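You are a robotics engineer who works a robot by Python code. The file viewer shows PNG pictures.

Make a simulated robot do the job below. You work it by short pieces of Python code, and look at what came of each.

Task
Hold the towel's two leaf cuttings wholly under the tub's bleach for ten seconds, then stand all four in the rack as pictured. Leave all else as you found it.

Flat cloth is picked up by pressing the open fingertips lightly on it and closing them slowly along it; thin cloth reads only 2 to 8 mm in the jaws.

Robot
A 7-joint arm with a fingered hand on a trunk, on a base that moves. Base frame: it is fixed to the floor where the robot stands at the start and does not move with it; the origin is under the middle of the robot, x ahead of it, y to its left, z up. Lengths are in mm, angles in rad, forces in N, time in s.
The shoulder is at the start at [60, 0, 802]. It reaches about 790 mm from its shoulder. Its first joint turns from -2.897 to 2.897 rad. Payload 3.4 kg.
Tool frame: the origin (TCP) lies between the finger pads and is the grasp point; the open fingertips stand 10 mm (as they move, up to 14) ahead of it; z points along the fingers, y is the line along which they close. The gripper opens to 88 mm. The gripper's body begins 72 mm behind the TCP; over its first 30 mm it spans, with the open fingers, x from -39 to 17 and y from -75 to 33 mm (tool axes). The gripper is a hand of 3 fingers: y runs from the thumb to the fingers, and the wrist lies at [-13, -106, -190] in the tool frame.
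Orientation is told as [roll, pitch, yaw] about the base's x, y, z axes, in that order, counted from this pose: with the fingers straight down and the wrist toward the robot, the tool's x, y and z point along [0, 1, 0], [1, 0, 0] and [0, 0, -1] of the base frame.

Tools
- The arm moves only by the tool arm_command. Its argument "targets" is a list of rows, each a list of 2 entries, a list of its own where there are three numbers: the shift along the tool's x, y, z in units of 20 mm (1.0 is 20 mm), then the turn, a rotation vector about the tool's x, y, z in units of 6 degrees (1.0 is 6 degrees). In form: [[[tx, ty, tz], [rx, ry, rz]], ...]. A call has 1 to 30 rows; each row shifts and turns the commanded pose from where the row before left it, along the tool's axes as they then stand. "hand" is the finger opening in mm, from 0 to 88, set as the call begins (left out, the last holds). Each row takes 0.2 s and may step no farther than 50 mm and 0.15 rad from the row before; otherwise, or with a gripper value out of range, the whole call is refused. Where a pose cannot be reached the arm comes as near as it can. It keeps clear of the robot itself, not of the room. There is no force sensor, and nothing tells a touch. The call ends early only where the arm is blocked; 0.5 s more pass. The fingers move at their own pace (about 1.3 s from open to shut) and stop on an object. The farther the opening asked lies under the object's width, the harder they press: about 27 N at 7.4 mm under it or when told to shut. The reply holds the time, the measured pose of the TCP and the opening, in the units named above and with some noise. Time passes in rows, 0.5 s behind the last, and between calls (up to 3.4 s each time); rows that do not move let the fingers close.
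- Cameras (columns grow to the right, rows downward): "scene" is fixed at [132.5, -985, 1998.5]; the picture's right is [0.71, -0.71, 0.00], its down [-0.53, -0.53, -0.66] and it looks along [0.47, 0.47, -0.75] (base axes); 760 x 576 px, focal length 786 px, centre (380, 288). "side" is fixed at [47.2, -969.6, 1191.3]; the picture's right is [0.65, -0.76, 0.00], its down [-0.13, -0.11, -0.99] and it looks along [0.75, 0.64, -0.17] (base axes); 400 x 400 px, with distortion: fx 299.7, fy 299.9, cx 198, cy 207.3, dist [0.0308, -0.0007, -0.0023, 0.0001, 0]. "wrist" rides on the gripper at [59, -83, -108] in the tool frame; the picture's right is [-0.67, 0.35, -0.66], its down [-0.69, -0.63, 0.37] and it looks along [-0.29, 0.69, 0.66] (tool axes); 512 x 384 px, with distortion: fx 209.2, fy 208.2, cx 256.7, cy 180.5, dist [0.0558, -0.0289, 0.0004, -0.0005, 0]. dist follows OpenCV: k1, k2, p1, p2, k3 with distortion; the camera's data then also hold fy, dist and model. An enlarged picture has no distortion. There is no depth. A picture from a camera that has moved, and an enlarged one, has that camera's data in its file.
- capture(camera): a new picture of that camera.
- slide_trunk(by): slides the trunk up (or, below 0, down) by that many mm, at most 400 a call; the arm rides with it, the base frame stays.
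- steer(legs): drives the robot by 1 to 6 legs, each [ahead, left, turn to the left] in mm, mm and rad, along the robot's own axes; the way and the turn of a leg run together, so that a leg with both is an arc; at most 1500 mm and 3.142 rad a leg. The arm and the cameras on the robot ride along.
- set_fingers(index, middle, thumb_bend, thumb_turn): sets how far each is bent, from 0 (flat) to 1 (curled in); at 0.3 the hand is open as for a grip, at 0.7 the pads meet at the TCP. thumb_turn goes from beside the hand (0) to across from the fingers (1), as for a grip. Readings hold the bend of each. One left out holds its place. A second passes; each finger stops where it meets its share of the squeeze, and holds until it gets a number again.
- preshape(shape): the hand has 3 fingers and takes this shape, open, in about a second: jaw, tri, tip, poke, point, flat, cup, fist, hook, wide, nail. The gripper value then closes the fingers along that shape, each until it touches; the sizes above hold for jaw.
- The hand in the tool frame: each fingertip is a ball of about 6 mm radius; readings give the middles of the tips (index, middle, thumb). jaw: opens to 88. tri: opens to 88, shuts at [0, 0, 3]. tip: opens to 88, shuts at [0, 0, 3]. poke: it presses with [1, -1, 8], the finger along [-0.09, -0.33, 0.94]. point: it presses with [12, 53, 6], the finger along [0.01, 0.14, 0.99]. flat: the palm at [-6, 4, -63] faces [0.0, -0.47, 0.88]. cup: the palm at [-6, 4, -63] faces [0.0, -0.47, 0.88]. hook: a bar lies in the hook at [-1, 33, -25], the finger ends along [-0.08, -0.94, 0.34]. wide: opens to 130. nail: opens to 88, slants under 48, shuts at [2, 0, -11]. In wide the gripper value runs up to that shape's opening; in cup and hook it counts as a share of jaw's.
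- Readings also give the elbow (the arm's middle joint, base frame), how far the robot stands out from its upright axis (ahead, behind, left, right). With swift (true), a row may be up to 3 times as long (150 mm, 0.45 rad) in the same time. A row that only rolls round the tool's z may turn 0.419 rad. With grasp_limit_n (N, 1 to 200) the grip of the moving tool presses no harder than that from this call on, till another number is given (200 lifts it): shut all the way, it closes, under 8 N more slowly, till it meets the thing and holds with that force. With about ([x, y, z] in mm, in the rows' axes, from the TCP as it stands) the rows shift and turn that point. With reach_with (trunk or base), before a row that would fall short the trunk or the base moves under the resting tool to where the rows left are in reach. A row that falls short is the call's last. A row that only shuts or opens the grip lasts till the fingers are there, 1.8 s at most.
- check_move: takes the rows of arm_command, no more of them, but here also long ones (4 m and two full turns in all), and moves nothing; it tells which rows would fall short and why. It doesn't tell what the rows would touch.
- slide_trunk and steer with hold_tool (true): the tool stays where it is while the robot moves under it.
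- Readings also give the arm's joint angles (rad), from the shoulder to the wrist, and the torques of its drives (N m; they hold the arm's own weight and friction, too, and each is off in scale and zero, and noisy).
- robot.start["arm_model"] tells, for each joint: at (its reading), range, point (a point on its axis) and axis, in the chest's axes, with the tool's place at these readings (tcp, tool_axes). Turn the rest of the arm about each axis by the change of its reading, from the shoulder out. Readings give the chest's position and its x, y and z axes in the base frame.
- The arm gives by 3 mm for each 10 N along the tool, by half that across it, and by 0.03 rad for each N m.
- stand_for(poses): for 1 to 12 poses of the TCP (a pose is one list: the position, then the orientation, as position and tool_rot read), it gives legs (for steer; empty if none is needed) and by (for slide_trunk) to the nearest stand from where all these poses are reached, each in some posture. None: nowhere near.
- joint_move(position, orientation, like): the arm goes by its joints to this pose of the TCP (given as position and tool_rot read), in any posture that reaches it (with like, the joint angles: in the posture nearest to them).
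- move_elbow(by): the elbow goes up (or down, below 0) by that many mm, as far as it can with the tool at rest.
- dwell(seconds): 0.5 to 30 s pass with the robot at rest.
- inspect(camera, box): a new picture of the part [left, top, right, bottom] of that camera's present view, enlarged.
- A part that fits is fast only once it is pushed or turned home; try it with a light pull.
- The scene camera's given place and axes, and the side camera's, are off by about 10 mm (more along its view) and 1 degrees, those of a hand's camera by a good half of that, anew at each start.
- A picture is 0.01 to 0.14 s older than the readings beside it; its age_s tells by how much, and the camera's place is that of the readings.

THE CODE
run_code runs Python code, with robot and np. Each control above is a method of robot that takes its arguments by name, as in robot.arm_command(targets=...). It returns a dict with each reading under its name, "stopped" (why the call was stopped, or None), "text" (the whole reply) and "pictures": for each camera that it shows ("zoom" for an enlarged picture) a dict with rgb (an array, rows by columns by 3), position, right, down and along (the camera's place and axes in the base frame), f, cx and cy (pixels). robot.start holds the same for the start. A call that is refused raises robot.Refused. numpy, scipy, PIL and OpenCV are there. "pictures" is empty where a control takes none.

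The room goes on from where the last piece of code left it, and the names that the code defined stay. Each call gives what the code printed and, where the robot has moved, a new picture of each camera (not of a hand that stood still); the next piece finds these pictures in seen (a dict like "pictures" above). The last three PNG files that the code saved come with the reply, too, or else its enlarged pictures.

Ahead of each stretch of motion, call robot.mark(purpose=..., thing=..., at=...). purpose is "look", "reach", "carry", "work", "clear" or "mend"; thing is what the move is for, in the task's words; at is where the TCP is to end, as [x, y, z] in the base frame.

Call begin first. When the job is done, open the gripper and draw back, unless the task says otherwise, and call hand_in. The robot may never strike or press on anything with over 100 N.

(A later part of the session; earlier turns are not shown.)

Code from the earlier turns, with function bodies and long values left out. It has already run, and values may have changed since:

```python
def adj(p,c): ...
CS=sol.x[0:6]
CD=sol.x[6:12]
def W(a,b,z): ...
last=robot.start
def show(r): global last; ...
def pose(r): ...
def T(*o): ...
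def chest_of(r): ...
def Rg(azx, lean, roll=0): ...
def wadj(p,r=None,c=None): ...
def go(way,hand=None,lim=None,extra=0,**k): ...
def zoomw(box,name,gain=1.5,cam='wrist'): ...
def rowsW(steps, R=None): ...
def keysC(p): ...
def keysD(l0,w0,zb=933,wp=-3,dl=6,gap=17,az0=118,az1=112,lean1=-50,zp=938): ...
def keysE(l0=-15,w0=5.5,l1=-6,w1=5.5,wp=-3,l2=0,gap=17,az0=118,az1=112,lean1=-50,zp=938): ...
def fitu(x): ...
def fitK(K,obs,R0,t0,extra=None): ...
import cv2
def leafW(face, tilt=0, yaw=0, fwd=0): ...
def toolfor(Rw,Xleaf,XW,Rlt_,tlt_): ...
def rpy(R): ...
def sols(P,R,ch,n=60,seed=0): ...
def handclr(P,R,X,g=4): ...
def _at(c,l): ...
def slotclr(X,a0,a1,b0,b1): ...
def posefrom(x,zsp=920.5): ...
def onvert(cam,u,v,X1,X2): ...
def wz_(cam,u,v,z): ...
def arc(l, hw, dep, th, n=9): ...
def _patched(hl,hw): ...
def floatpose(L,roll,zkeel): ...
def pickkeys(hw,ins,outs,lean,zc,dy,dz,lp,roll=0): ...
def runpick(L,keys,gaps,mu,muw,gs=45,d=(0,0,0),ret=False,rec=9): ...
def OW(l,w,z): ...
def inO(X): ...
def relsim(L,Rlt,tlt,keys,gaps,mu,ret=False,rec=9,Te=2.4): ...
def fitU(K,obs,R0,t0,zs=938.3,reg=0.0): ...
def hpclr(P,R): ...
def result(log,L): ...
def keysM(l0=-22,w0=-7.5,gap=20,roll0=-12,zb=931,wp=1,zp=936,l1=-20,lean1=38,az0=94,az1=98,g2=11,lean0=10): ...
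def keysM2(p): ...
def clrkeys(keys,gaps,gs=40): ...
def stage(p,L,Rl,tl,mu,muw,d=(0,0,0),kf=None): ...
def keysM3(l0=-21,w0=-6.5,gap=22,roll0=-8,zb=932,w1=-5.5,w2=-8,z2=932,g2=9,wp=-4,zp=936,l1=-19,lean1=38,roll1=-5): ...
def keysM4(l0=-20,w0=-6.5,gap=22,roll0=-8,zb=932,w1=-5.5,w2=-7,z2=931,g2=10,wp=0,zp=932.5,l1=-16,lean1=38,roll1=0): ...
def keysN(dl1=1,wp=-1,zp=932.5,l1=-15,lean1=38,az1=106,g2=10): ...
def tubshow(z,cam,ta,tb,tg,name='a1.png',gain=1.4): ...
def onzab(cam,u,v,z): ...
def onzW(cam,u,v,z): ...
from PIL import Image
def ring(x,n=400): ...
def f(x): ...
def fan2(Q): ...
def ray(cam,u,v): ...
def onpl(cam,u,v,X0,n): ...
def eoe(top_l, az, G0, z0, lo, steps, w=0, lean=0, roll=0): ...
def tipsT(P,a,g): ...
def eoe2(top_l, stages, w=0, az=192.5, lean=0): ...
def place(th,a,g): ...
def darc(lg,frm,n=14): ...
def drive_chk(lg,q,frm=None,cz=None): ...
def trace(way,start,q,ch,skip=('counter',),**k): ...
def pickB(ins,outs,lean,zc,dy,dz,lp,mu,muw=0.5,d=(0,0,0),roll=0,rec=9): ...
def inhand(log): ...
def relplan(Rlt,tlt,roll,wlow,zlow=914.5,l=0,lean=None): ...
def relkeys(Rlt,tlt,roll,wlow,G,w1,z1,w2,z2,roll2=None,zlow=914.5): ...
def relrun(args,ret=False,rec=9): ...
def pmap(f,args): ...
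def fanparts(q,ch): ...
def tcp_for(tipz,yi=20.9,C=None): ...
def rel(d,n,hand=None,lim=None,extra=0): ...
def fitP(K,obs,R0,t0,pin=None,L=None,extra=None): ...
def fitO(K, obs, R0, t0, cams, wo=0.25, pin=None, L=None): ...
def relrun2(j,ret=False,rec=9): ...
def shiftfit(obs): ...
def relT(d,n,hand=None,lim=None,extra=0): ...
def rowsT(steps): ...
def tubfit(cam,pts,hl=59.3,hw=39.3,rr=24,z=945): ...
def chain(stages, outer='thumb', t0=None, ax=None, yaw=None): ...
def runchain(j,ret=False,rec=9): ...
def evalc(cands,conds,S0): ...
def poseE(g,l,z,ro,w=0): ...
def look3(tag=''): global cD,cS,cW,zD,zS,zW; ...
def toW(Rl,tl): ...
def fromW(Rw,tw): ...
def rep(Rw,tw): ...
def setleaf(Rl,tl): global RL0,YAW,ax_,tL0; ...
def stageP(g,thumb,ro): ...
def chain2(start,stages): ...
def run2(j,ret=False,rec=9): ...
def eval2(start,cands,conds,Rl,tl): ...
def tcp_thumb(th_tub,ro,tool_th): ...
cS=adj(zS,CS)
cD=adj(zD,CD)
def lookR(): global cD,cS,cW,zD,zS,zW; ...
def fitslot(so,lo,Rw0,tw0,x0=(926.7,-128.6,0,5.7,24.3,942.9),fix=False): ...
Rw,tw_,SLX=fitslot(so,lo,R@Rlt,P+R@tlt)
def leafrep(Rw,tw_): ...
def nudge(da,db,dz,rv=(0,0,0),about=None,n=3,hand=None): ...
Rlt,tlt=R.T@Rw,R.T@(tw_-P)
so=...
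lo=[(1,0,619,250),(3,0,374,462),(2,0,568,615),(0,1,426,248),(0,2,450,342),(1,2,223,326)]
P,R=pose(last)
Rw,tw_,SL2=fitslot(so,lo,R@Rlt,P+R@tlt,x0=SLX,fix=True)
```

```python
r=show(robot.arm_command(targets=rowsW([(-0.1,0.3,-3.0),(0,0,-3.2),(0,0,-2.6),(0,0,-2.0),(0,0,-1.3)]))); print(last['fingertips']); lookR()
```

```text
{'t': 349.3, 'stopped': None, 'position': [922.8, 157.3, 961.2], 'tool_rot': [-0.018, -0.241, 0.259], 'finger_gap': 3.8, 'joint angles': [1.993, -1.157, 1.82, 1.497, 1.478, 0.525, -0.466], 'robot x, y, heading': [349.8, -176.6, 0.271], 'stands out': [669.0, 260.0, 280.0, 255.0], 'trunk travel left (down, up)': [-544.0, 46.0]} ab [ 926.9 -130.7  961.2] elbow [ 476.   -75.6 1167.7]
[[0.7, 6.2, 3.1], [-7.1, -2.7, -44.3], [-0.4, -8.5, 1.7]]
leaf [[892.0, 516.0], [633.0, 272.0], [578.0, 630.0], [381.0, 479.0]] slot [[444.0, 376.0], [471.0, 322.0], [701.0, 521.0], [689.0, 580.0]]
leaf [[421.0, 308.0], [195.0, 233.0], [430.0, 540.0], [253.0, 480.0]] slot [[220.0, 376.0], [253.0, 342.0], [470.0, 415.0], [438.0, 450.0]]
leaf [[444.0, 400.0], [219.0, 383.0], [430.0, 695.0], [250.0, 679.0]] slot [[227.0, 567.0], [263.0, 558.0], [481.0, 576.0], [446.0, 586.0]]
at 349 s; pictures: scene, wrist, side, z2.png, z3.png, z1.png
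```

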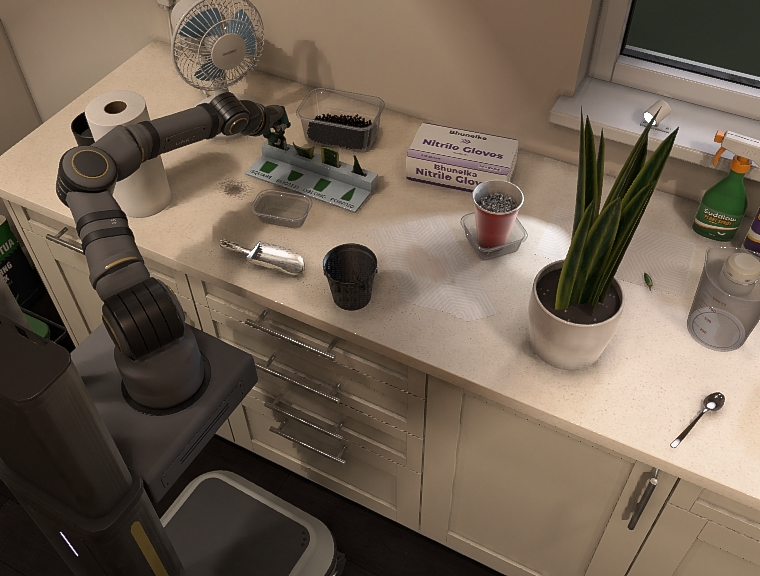

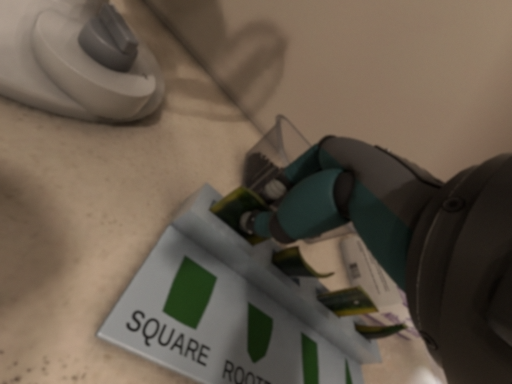

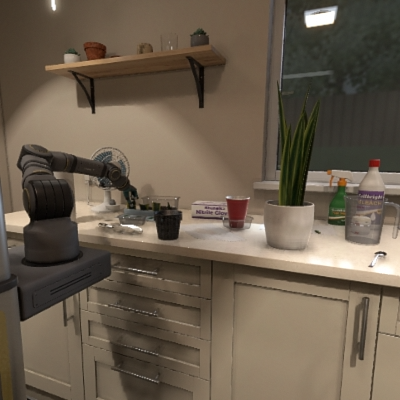

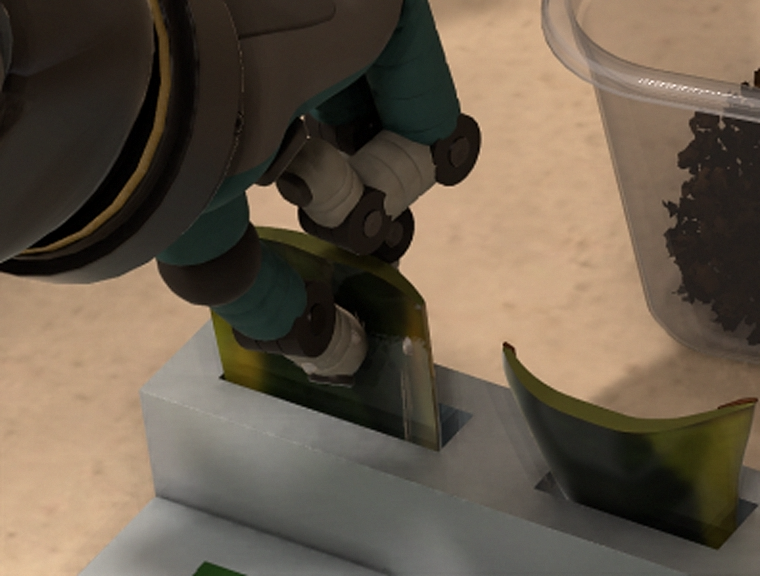

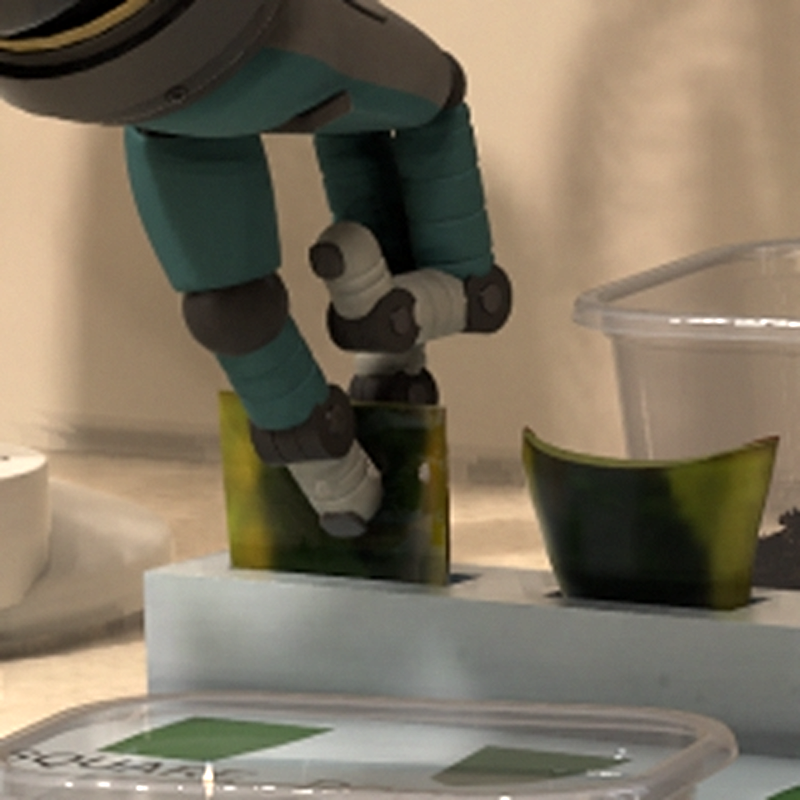

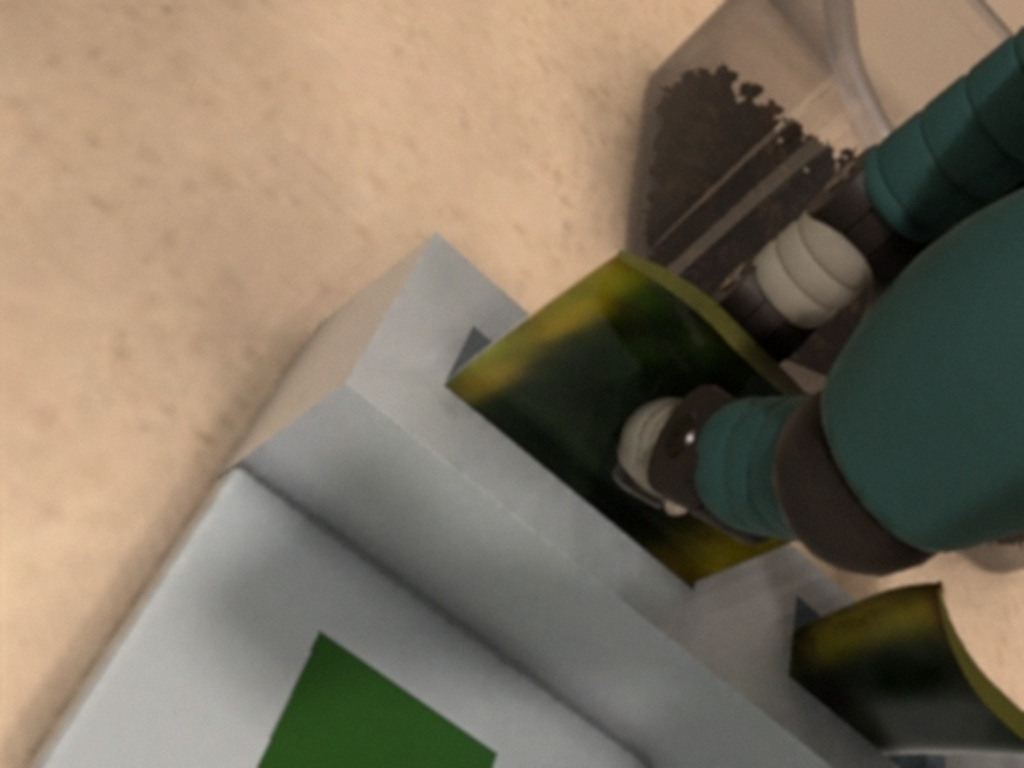

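```python
robot.mark(purpose='clear',thing='square leaf cutting in the rack',at=[float(x) for x in W(915,-131,1020)])
r=show(robot.arm_command(targets=rowsW([(0,0,0),(0,0,0),(0.5,0,3),(0.5,0,8),(0,0,12),(-2,0,14),(-5,0,13),(-6,0,9)]),hand=28)); print(last['fingertips']); lookR()
```

```text
{'t': 352.7, 'stopped': None, 'position': [913.9, 152.4, 1020.9], 'tool_rot': [-0.018, -0.243, 0.259], 'finger_gap': 28.1, 'joint angles': [1.932, -1.101, 1.677, 1.504, 1.381, 0.651, -0.394], 'robot x, y, heading': [349.8, -176.6, 0.271], 'stands out': [666.0, 260.0, 280.0, 255.0], 'trunk travel left (down, up)': [-544.0, 46.0]} ab [ 917.  -132.7 1020.9] elbow [ 461.   -75.4 1186. ]
[[0.0, 20.5, 2.4], [-6.8, -3.3, -40.2], [0.2, -20.8, 2.1]]
leaf [[902.0, 502.0], [645.0, 258.0], [588.0, 618.0], [392.0, 467.0]] slot [[240.0, 473.0], [272.0, 425.0], [478.0, 582.0], [458.0, 634.0]]
leaf [[366.0, 71.0], [133.0, -4.0], [377.0, 316.0], [195.0, 256.0]] slot [[220.0, 376.0], [253.0, 342.0], [470.0, 415.0], [438.0, 450.0]]
leaf [[414.0, 85.0], [186.0, 71.0], [400.0, 386.0], [218.0, 373.0]] slot [[227.0, 567.0], [263.0, 558.0], [481.0, 576.0], [446.0, 586.0]]
at 353 s; pictures: scene, wrist, side, z2.png, z3.png, z1.png
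```

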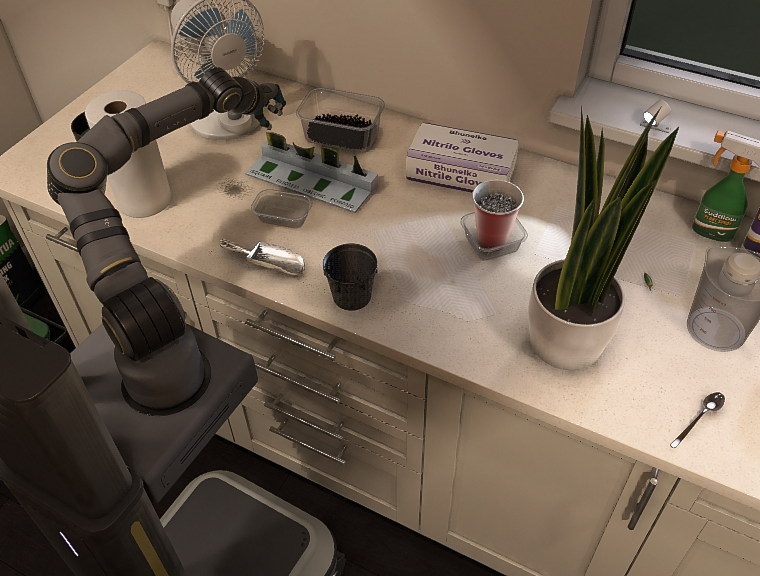

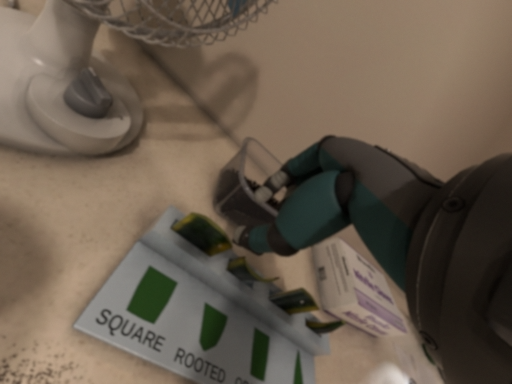

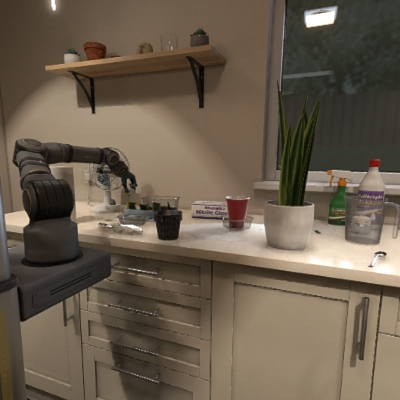

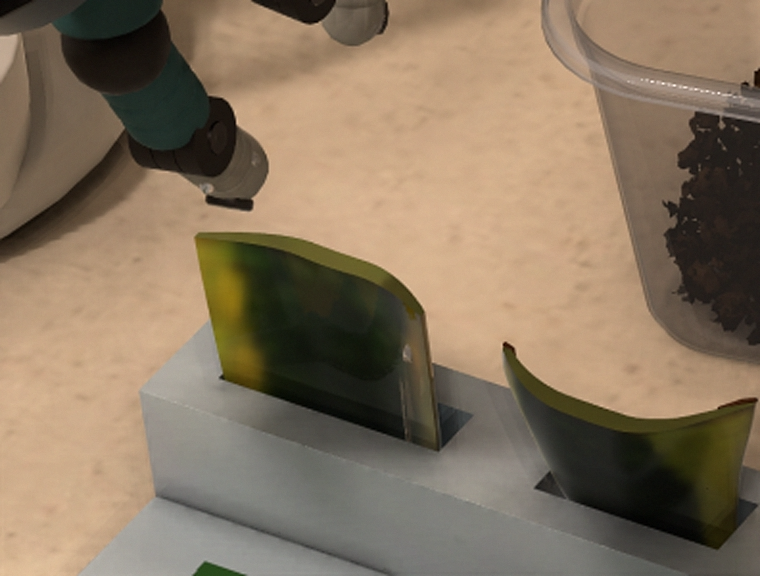

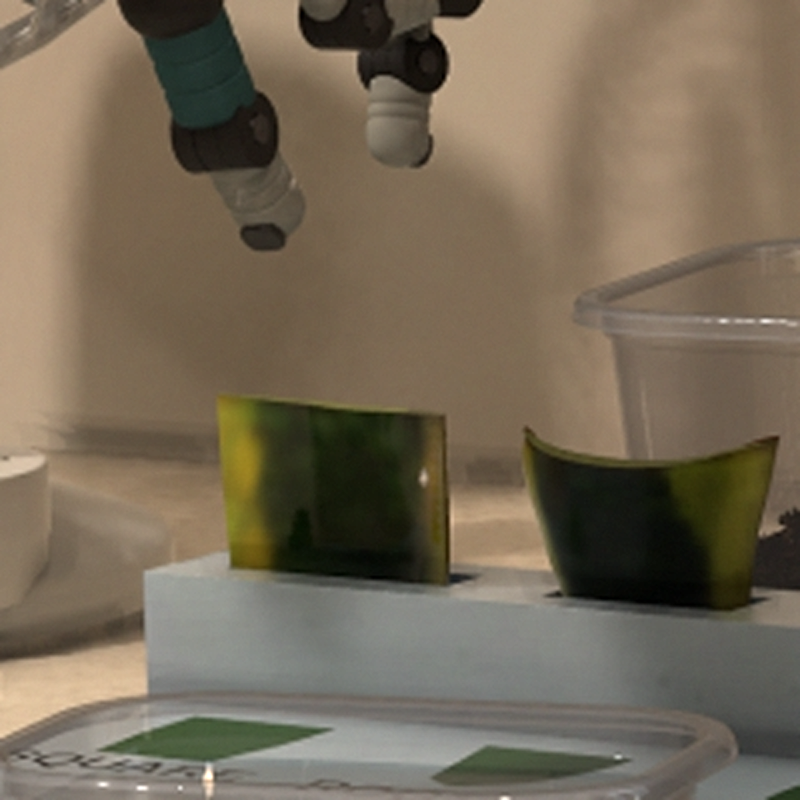

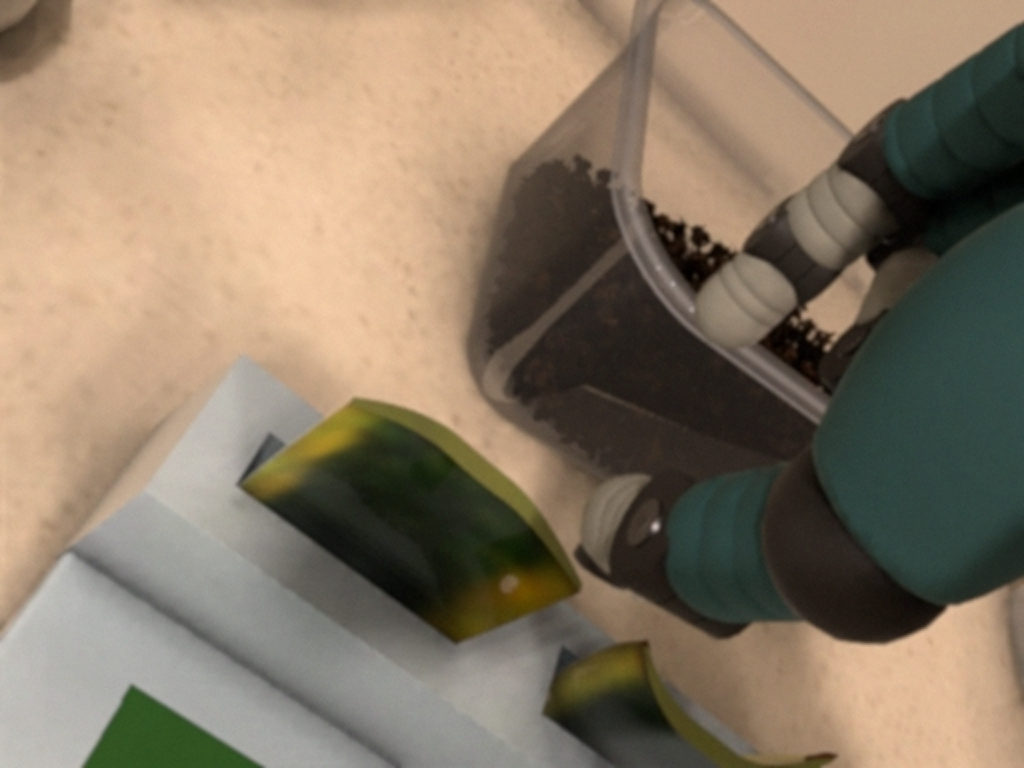

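```python
print(T((cS,423,313),(cD,444,415)),T((cS,195,237),(cD,218,396)))
PF,RF=W(770,-210,1150),Rg(92,0,-12)
way=[(W(870,-160,1075),Rg(90,0,-14)),(PF,RF)]
q2=trace(way,pose(last),np.array(last['joint angles']),chest_of(last),skip=('counter',))
robot.mark(purpose='clear',thing='the four cuttings in the rack',at=[float(x) for x in PF])
r=go(way,hand=60)
zS=zoomw([240,125,385,235],'z2.png',1.3,cam='scene'); cS=adj(zS,CS)
zD=zoomw([118,180,182,232],'z3.png',1.4,cam='side'); cD=adj(zD,CD)
p=robot.capture(camera='wrist')
zW=zoomw([90,110,290,330],'z1.png',1.5); cW=wadj(zW)
```

```text
(array([ 920.5, -153.8,  975.2]), [0.1, 0.1]) (array([ 920.2, -104. ,  975.5]), [0.0, 0.0])
7 rows (81, 'soil', 23) err 0.1 margin 0.4 [1.4, -0.79, 1.06, 1.94, 1.16, 0.92, -0.68] elbow [345.0, -102.0, 1265.0]
{'t': 355.0, 'stopped': None, 'position': [798.5, 36.3, 1152.3], 'tool_rot': [-0.003, -0.205, 0.34], 'finger_gap': 59.7, 'joint angles': [1.414, -0.805, 1.063, 1.934, 1.166, 0.93, -0.665], 'robot x, y, heading': [349.8, -176.6, 0.271], 'stands out': [532.0, 260.0, 271.0, 255.0], 'trunk travel left (down, up)': [-544.0, 46.0]} ab [ 771.7 -208.2 1152.3] elbow [ 349.5  -99.9 1264.3]
miss [1.7 1.8 2.3] [-0.2  0.2 -0.3] tips [[-0.1, 35.1, 2.3], [-6.8, -3.3, -40.2], [0.1, -37.0, 2.5]] [0.42, 0.93, 0.43, 1.0]
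at 355 s; pictures: scene, wrist, side, z2.png, z3.png, z1.png
```

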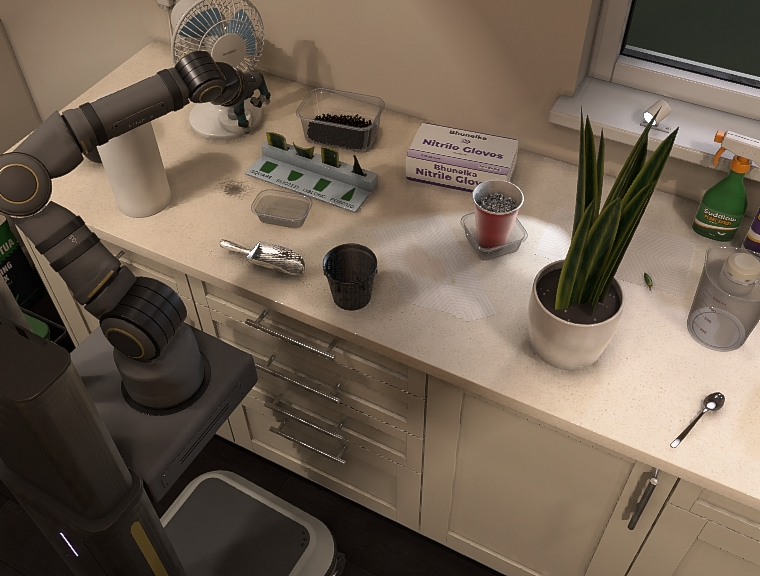

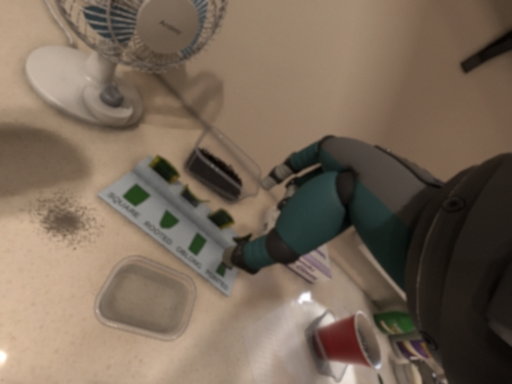

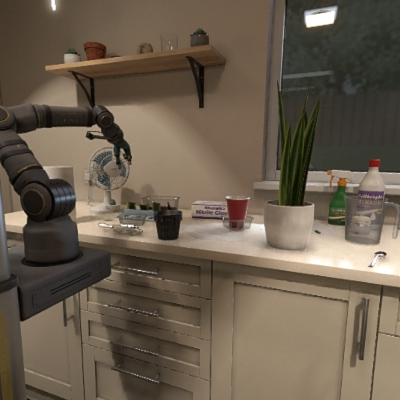

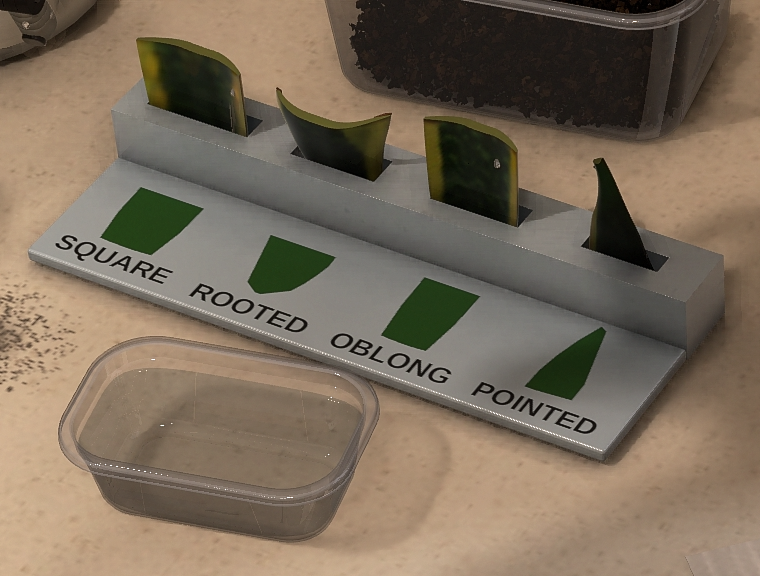

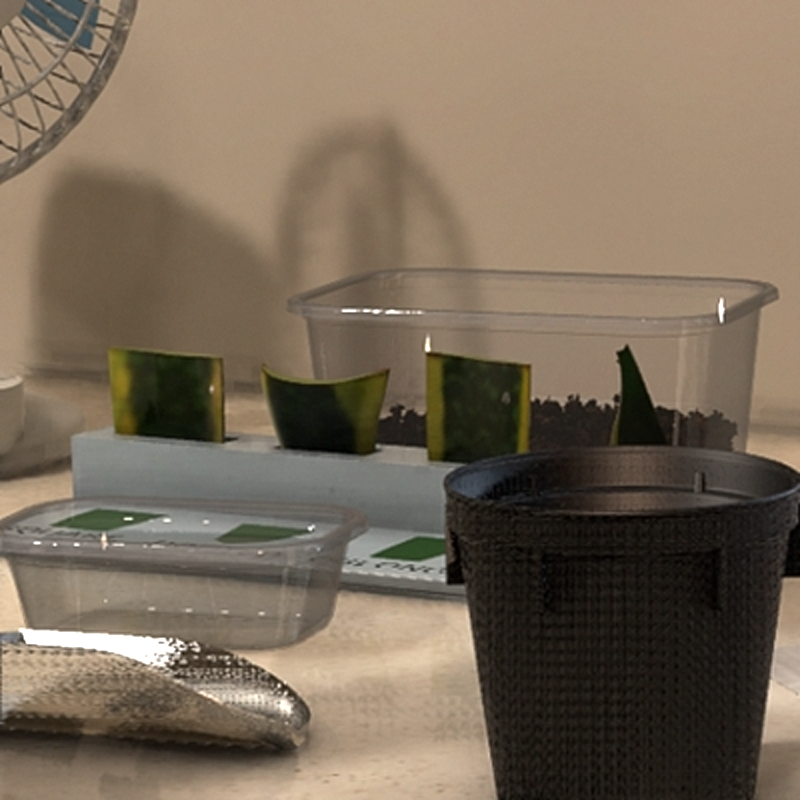

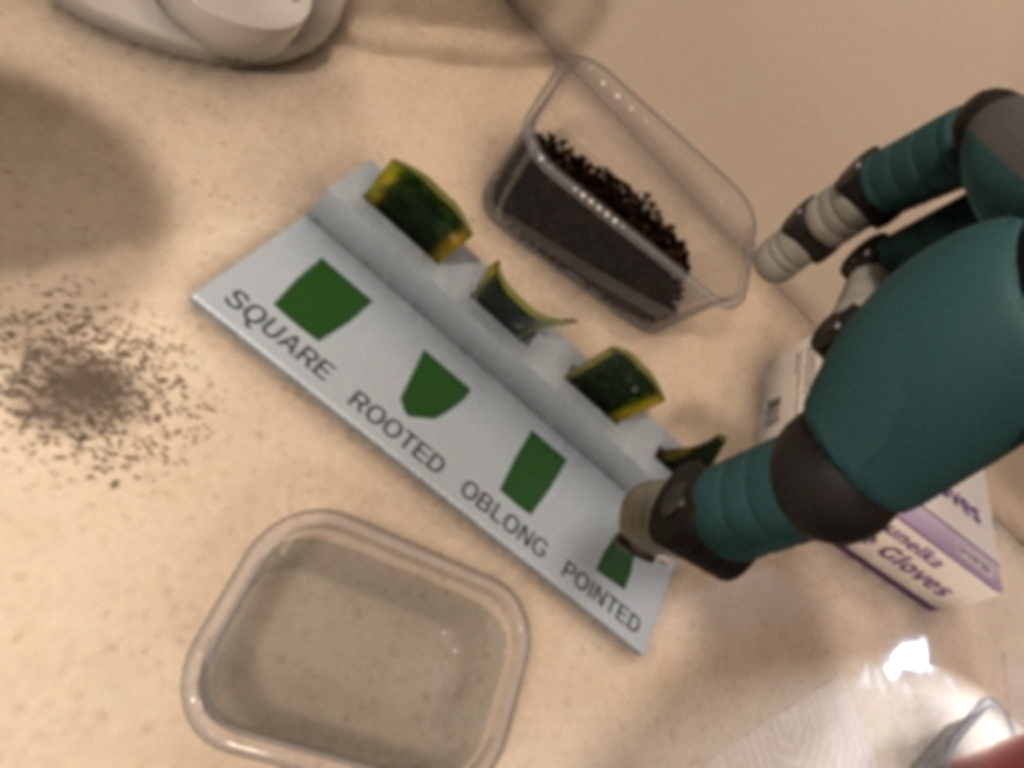

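```python
s0=robot.start['pictures']['scene']['rgb']; s1=robot.capture(camera='scene')['pictures']['scene']['rgb']
Image.fromarray(np.vstack([s0[:380],s1[:380]])).resize((1140,1140),Image.LANCZOS).save('a1.png')
d=np.abs(cv2.GaussianBlur(s0,(3,3),0).astype(int)-cv2.GaussianBlur(s1,(3,3),0).astype(int)).max(2)
Image.fromarray(np.clip(d*5,0,255).astype('u1')).resize((1140,864)).save('a2.png')
z=zoomw([610,235,700,305],'z1.png',1.2,cam='scene')
```

```text
at 355 s; pictures: a1.png, a2.png, z1.png
```

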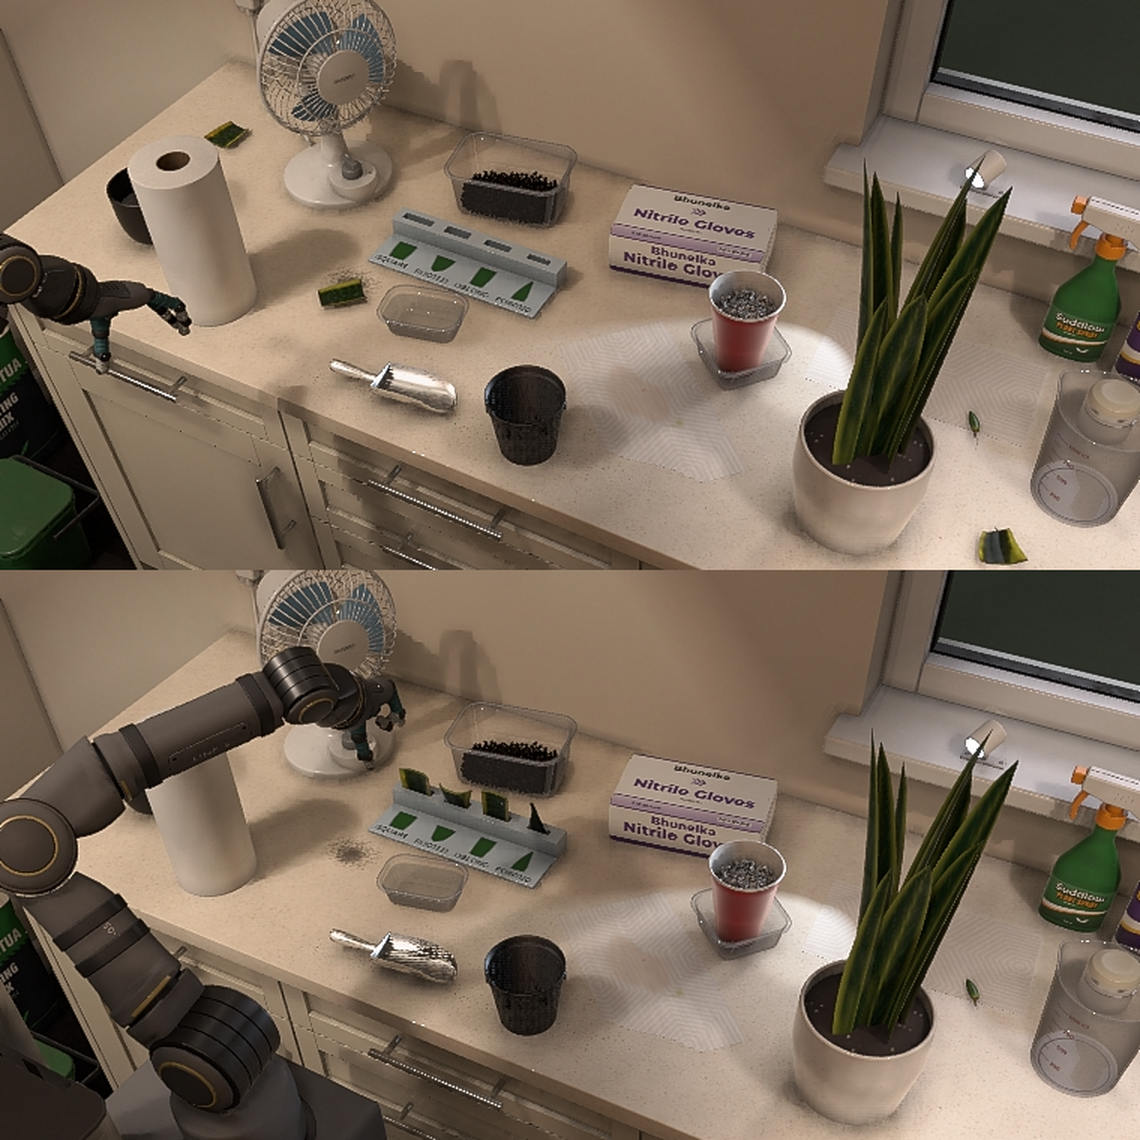

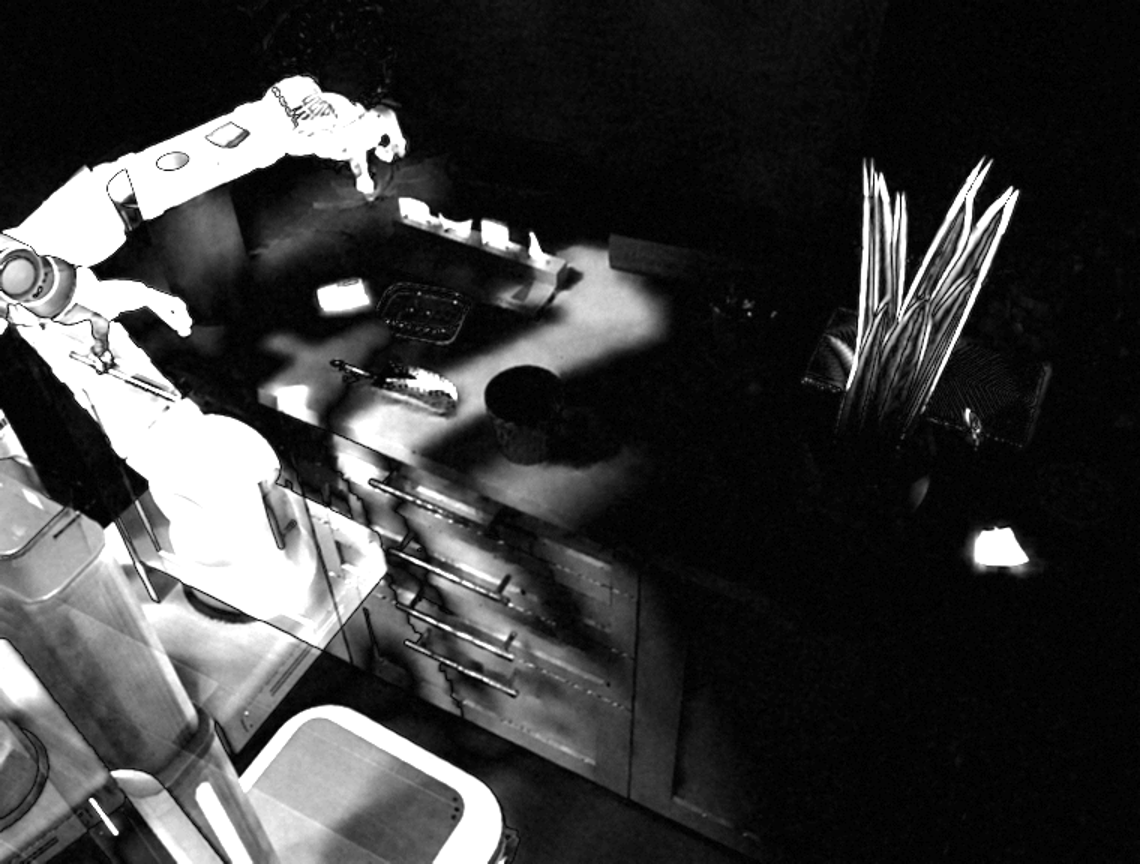

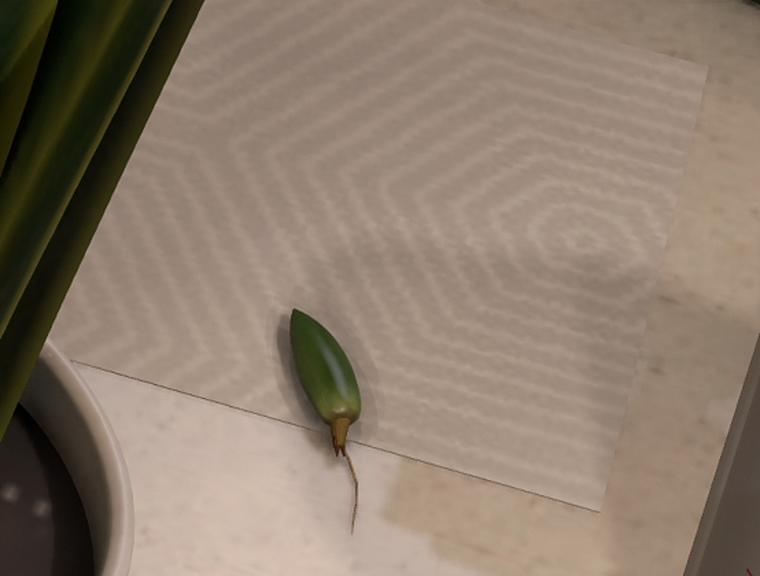

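Request:
hand_in()

```text
Handed in.
```

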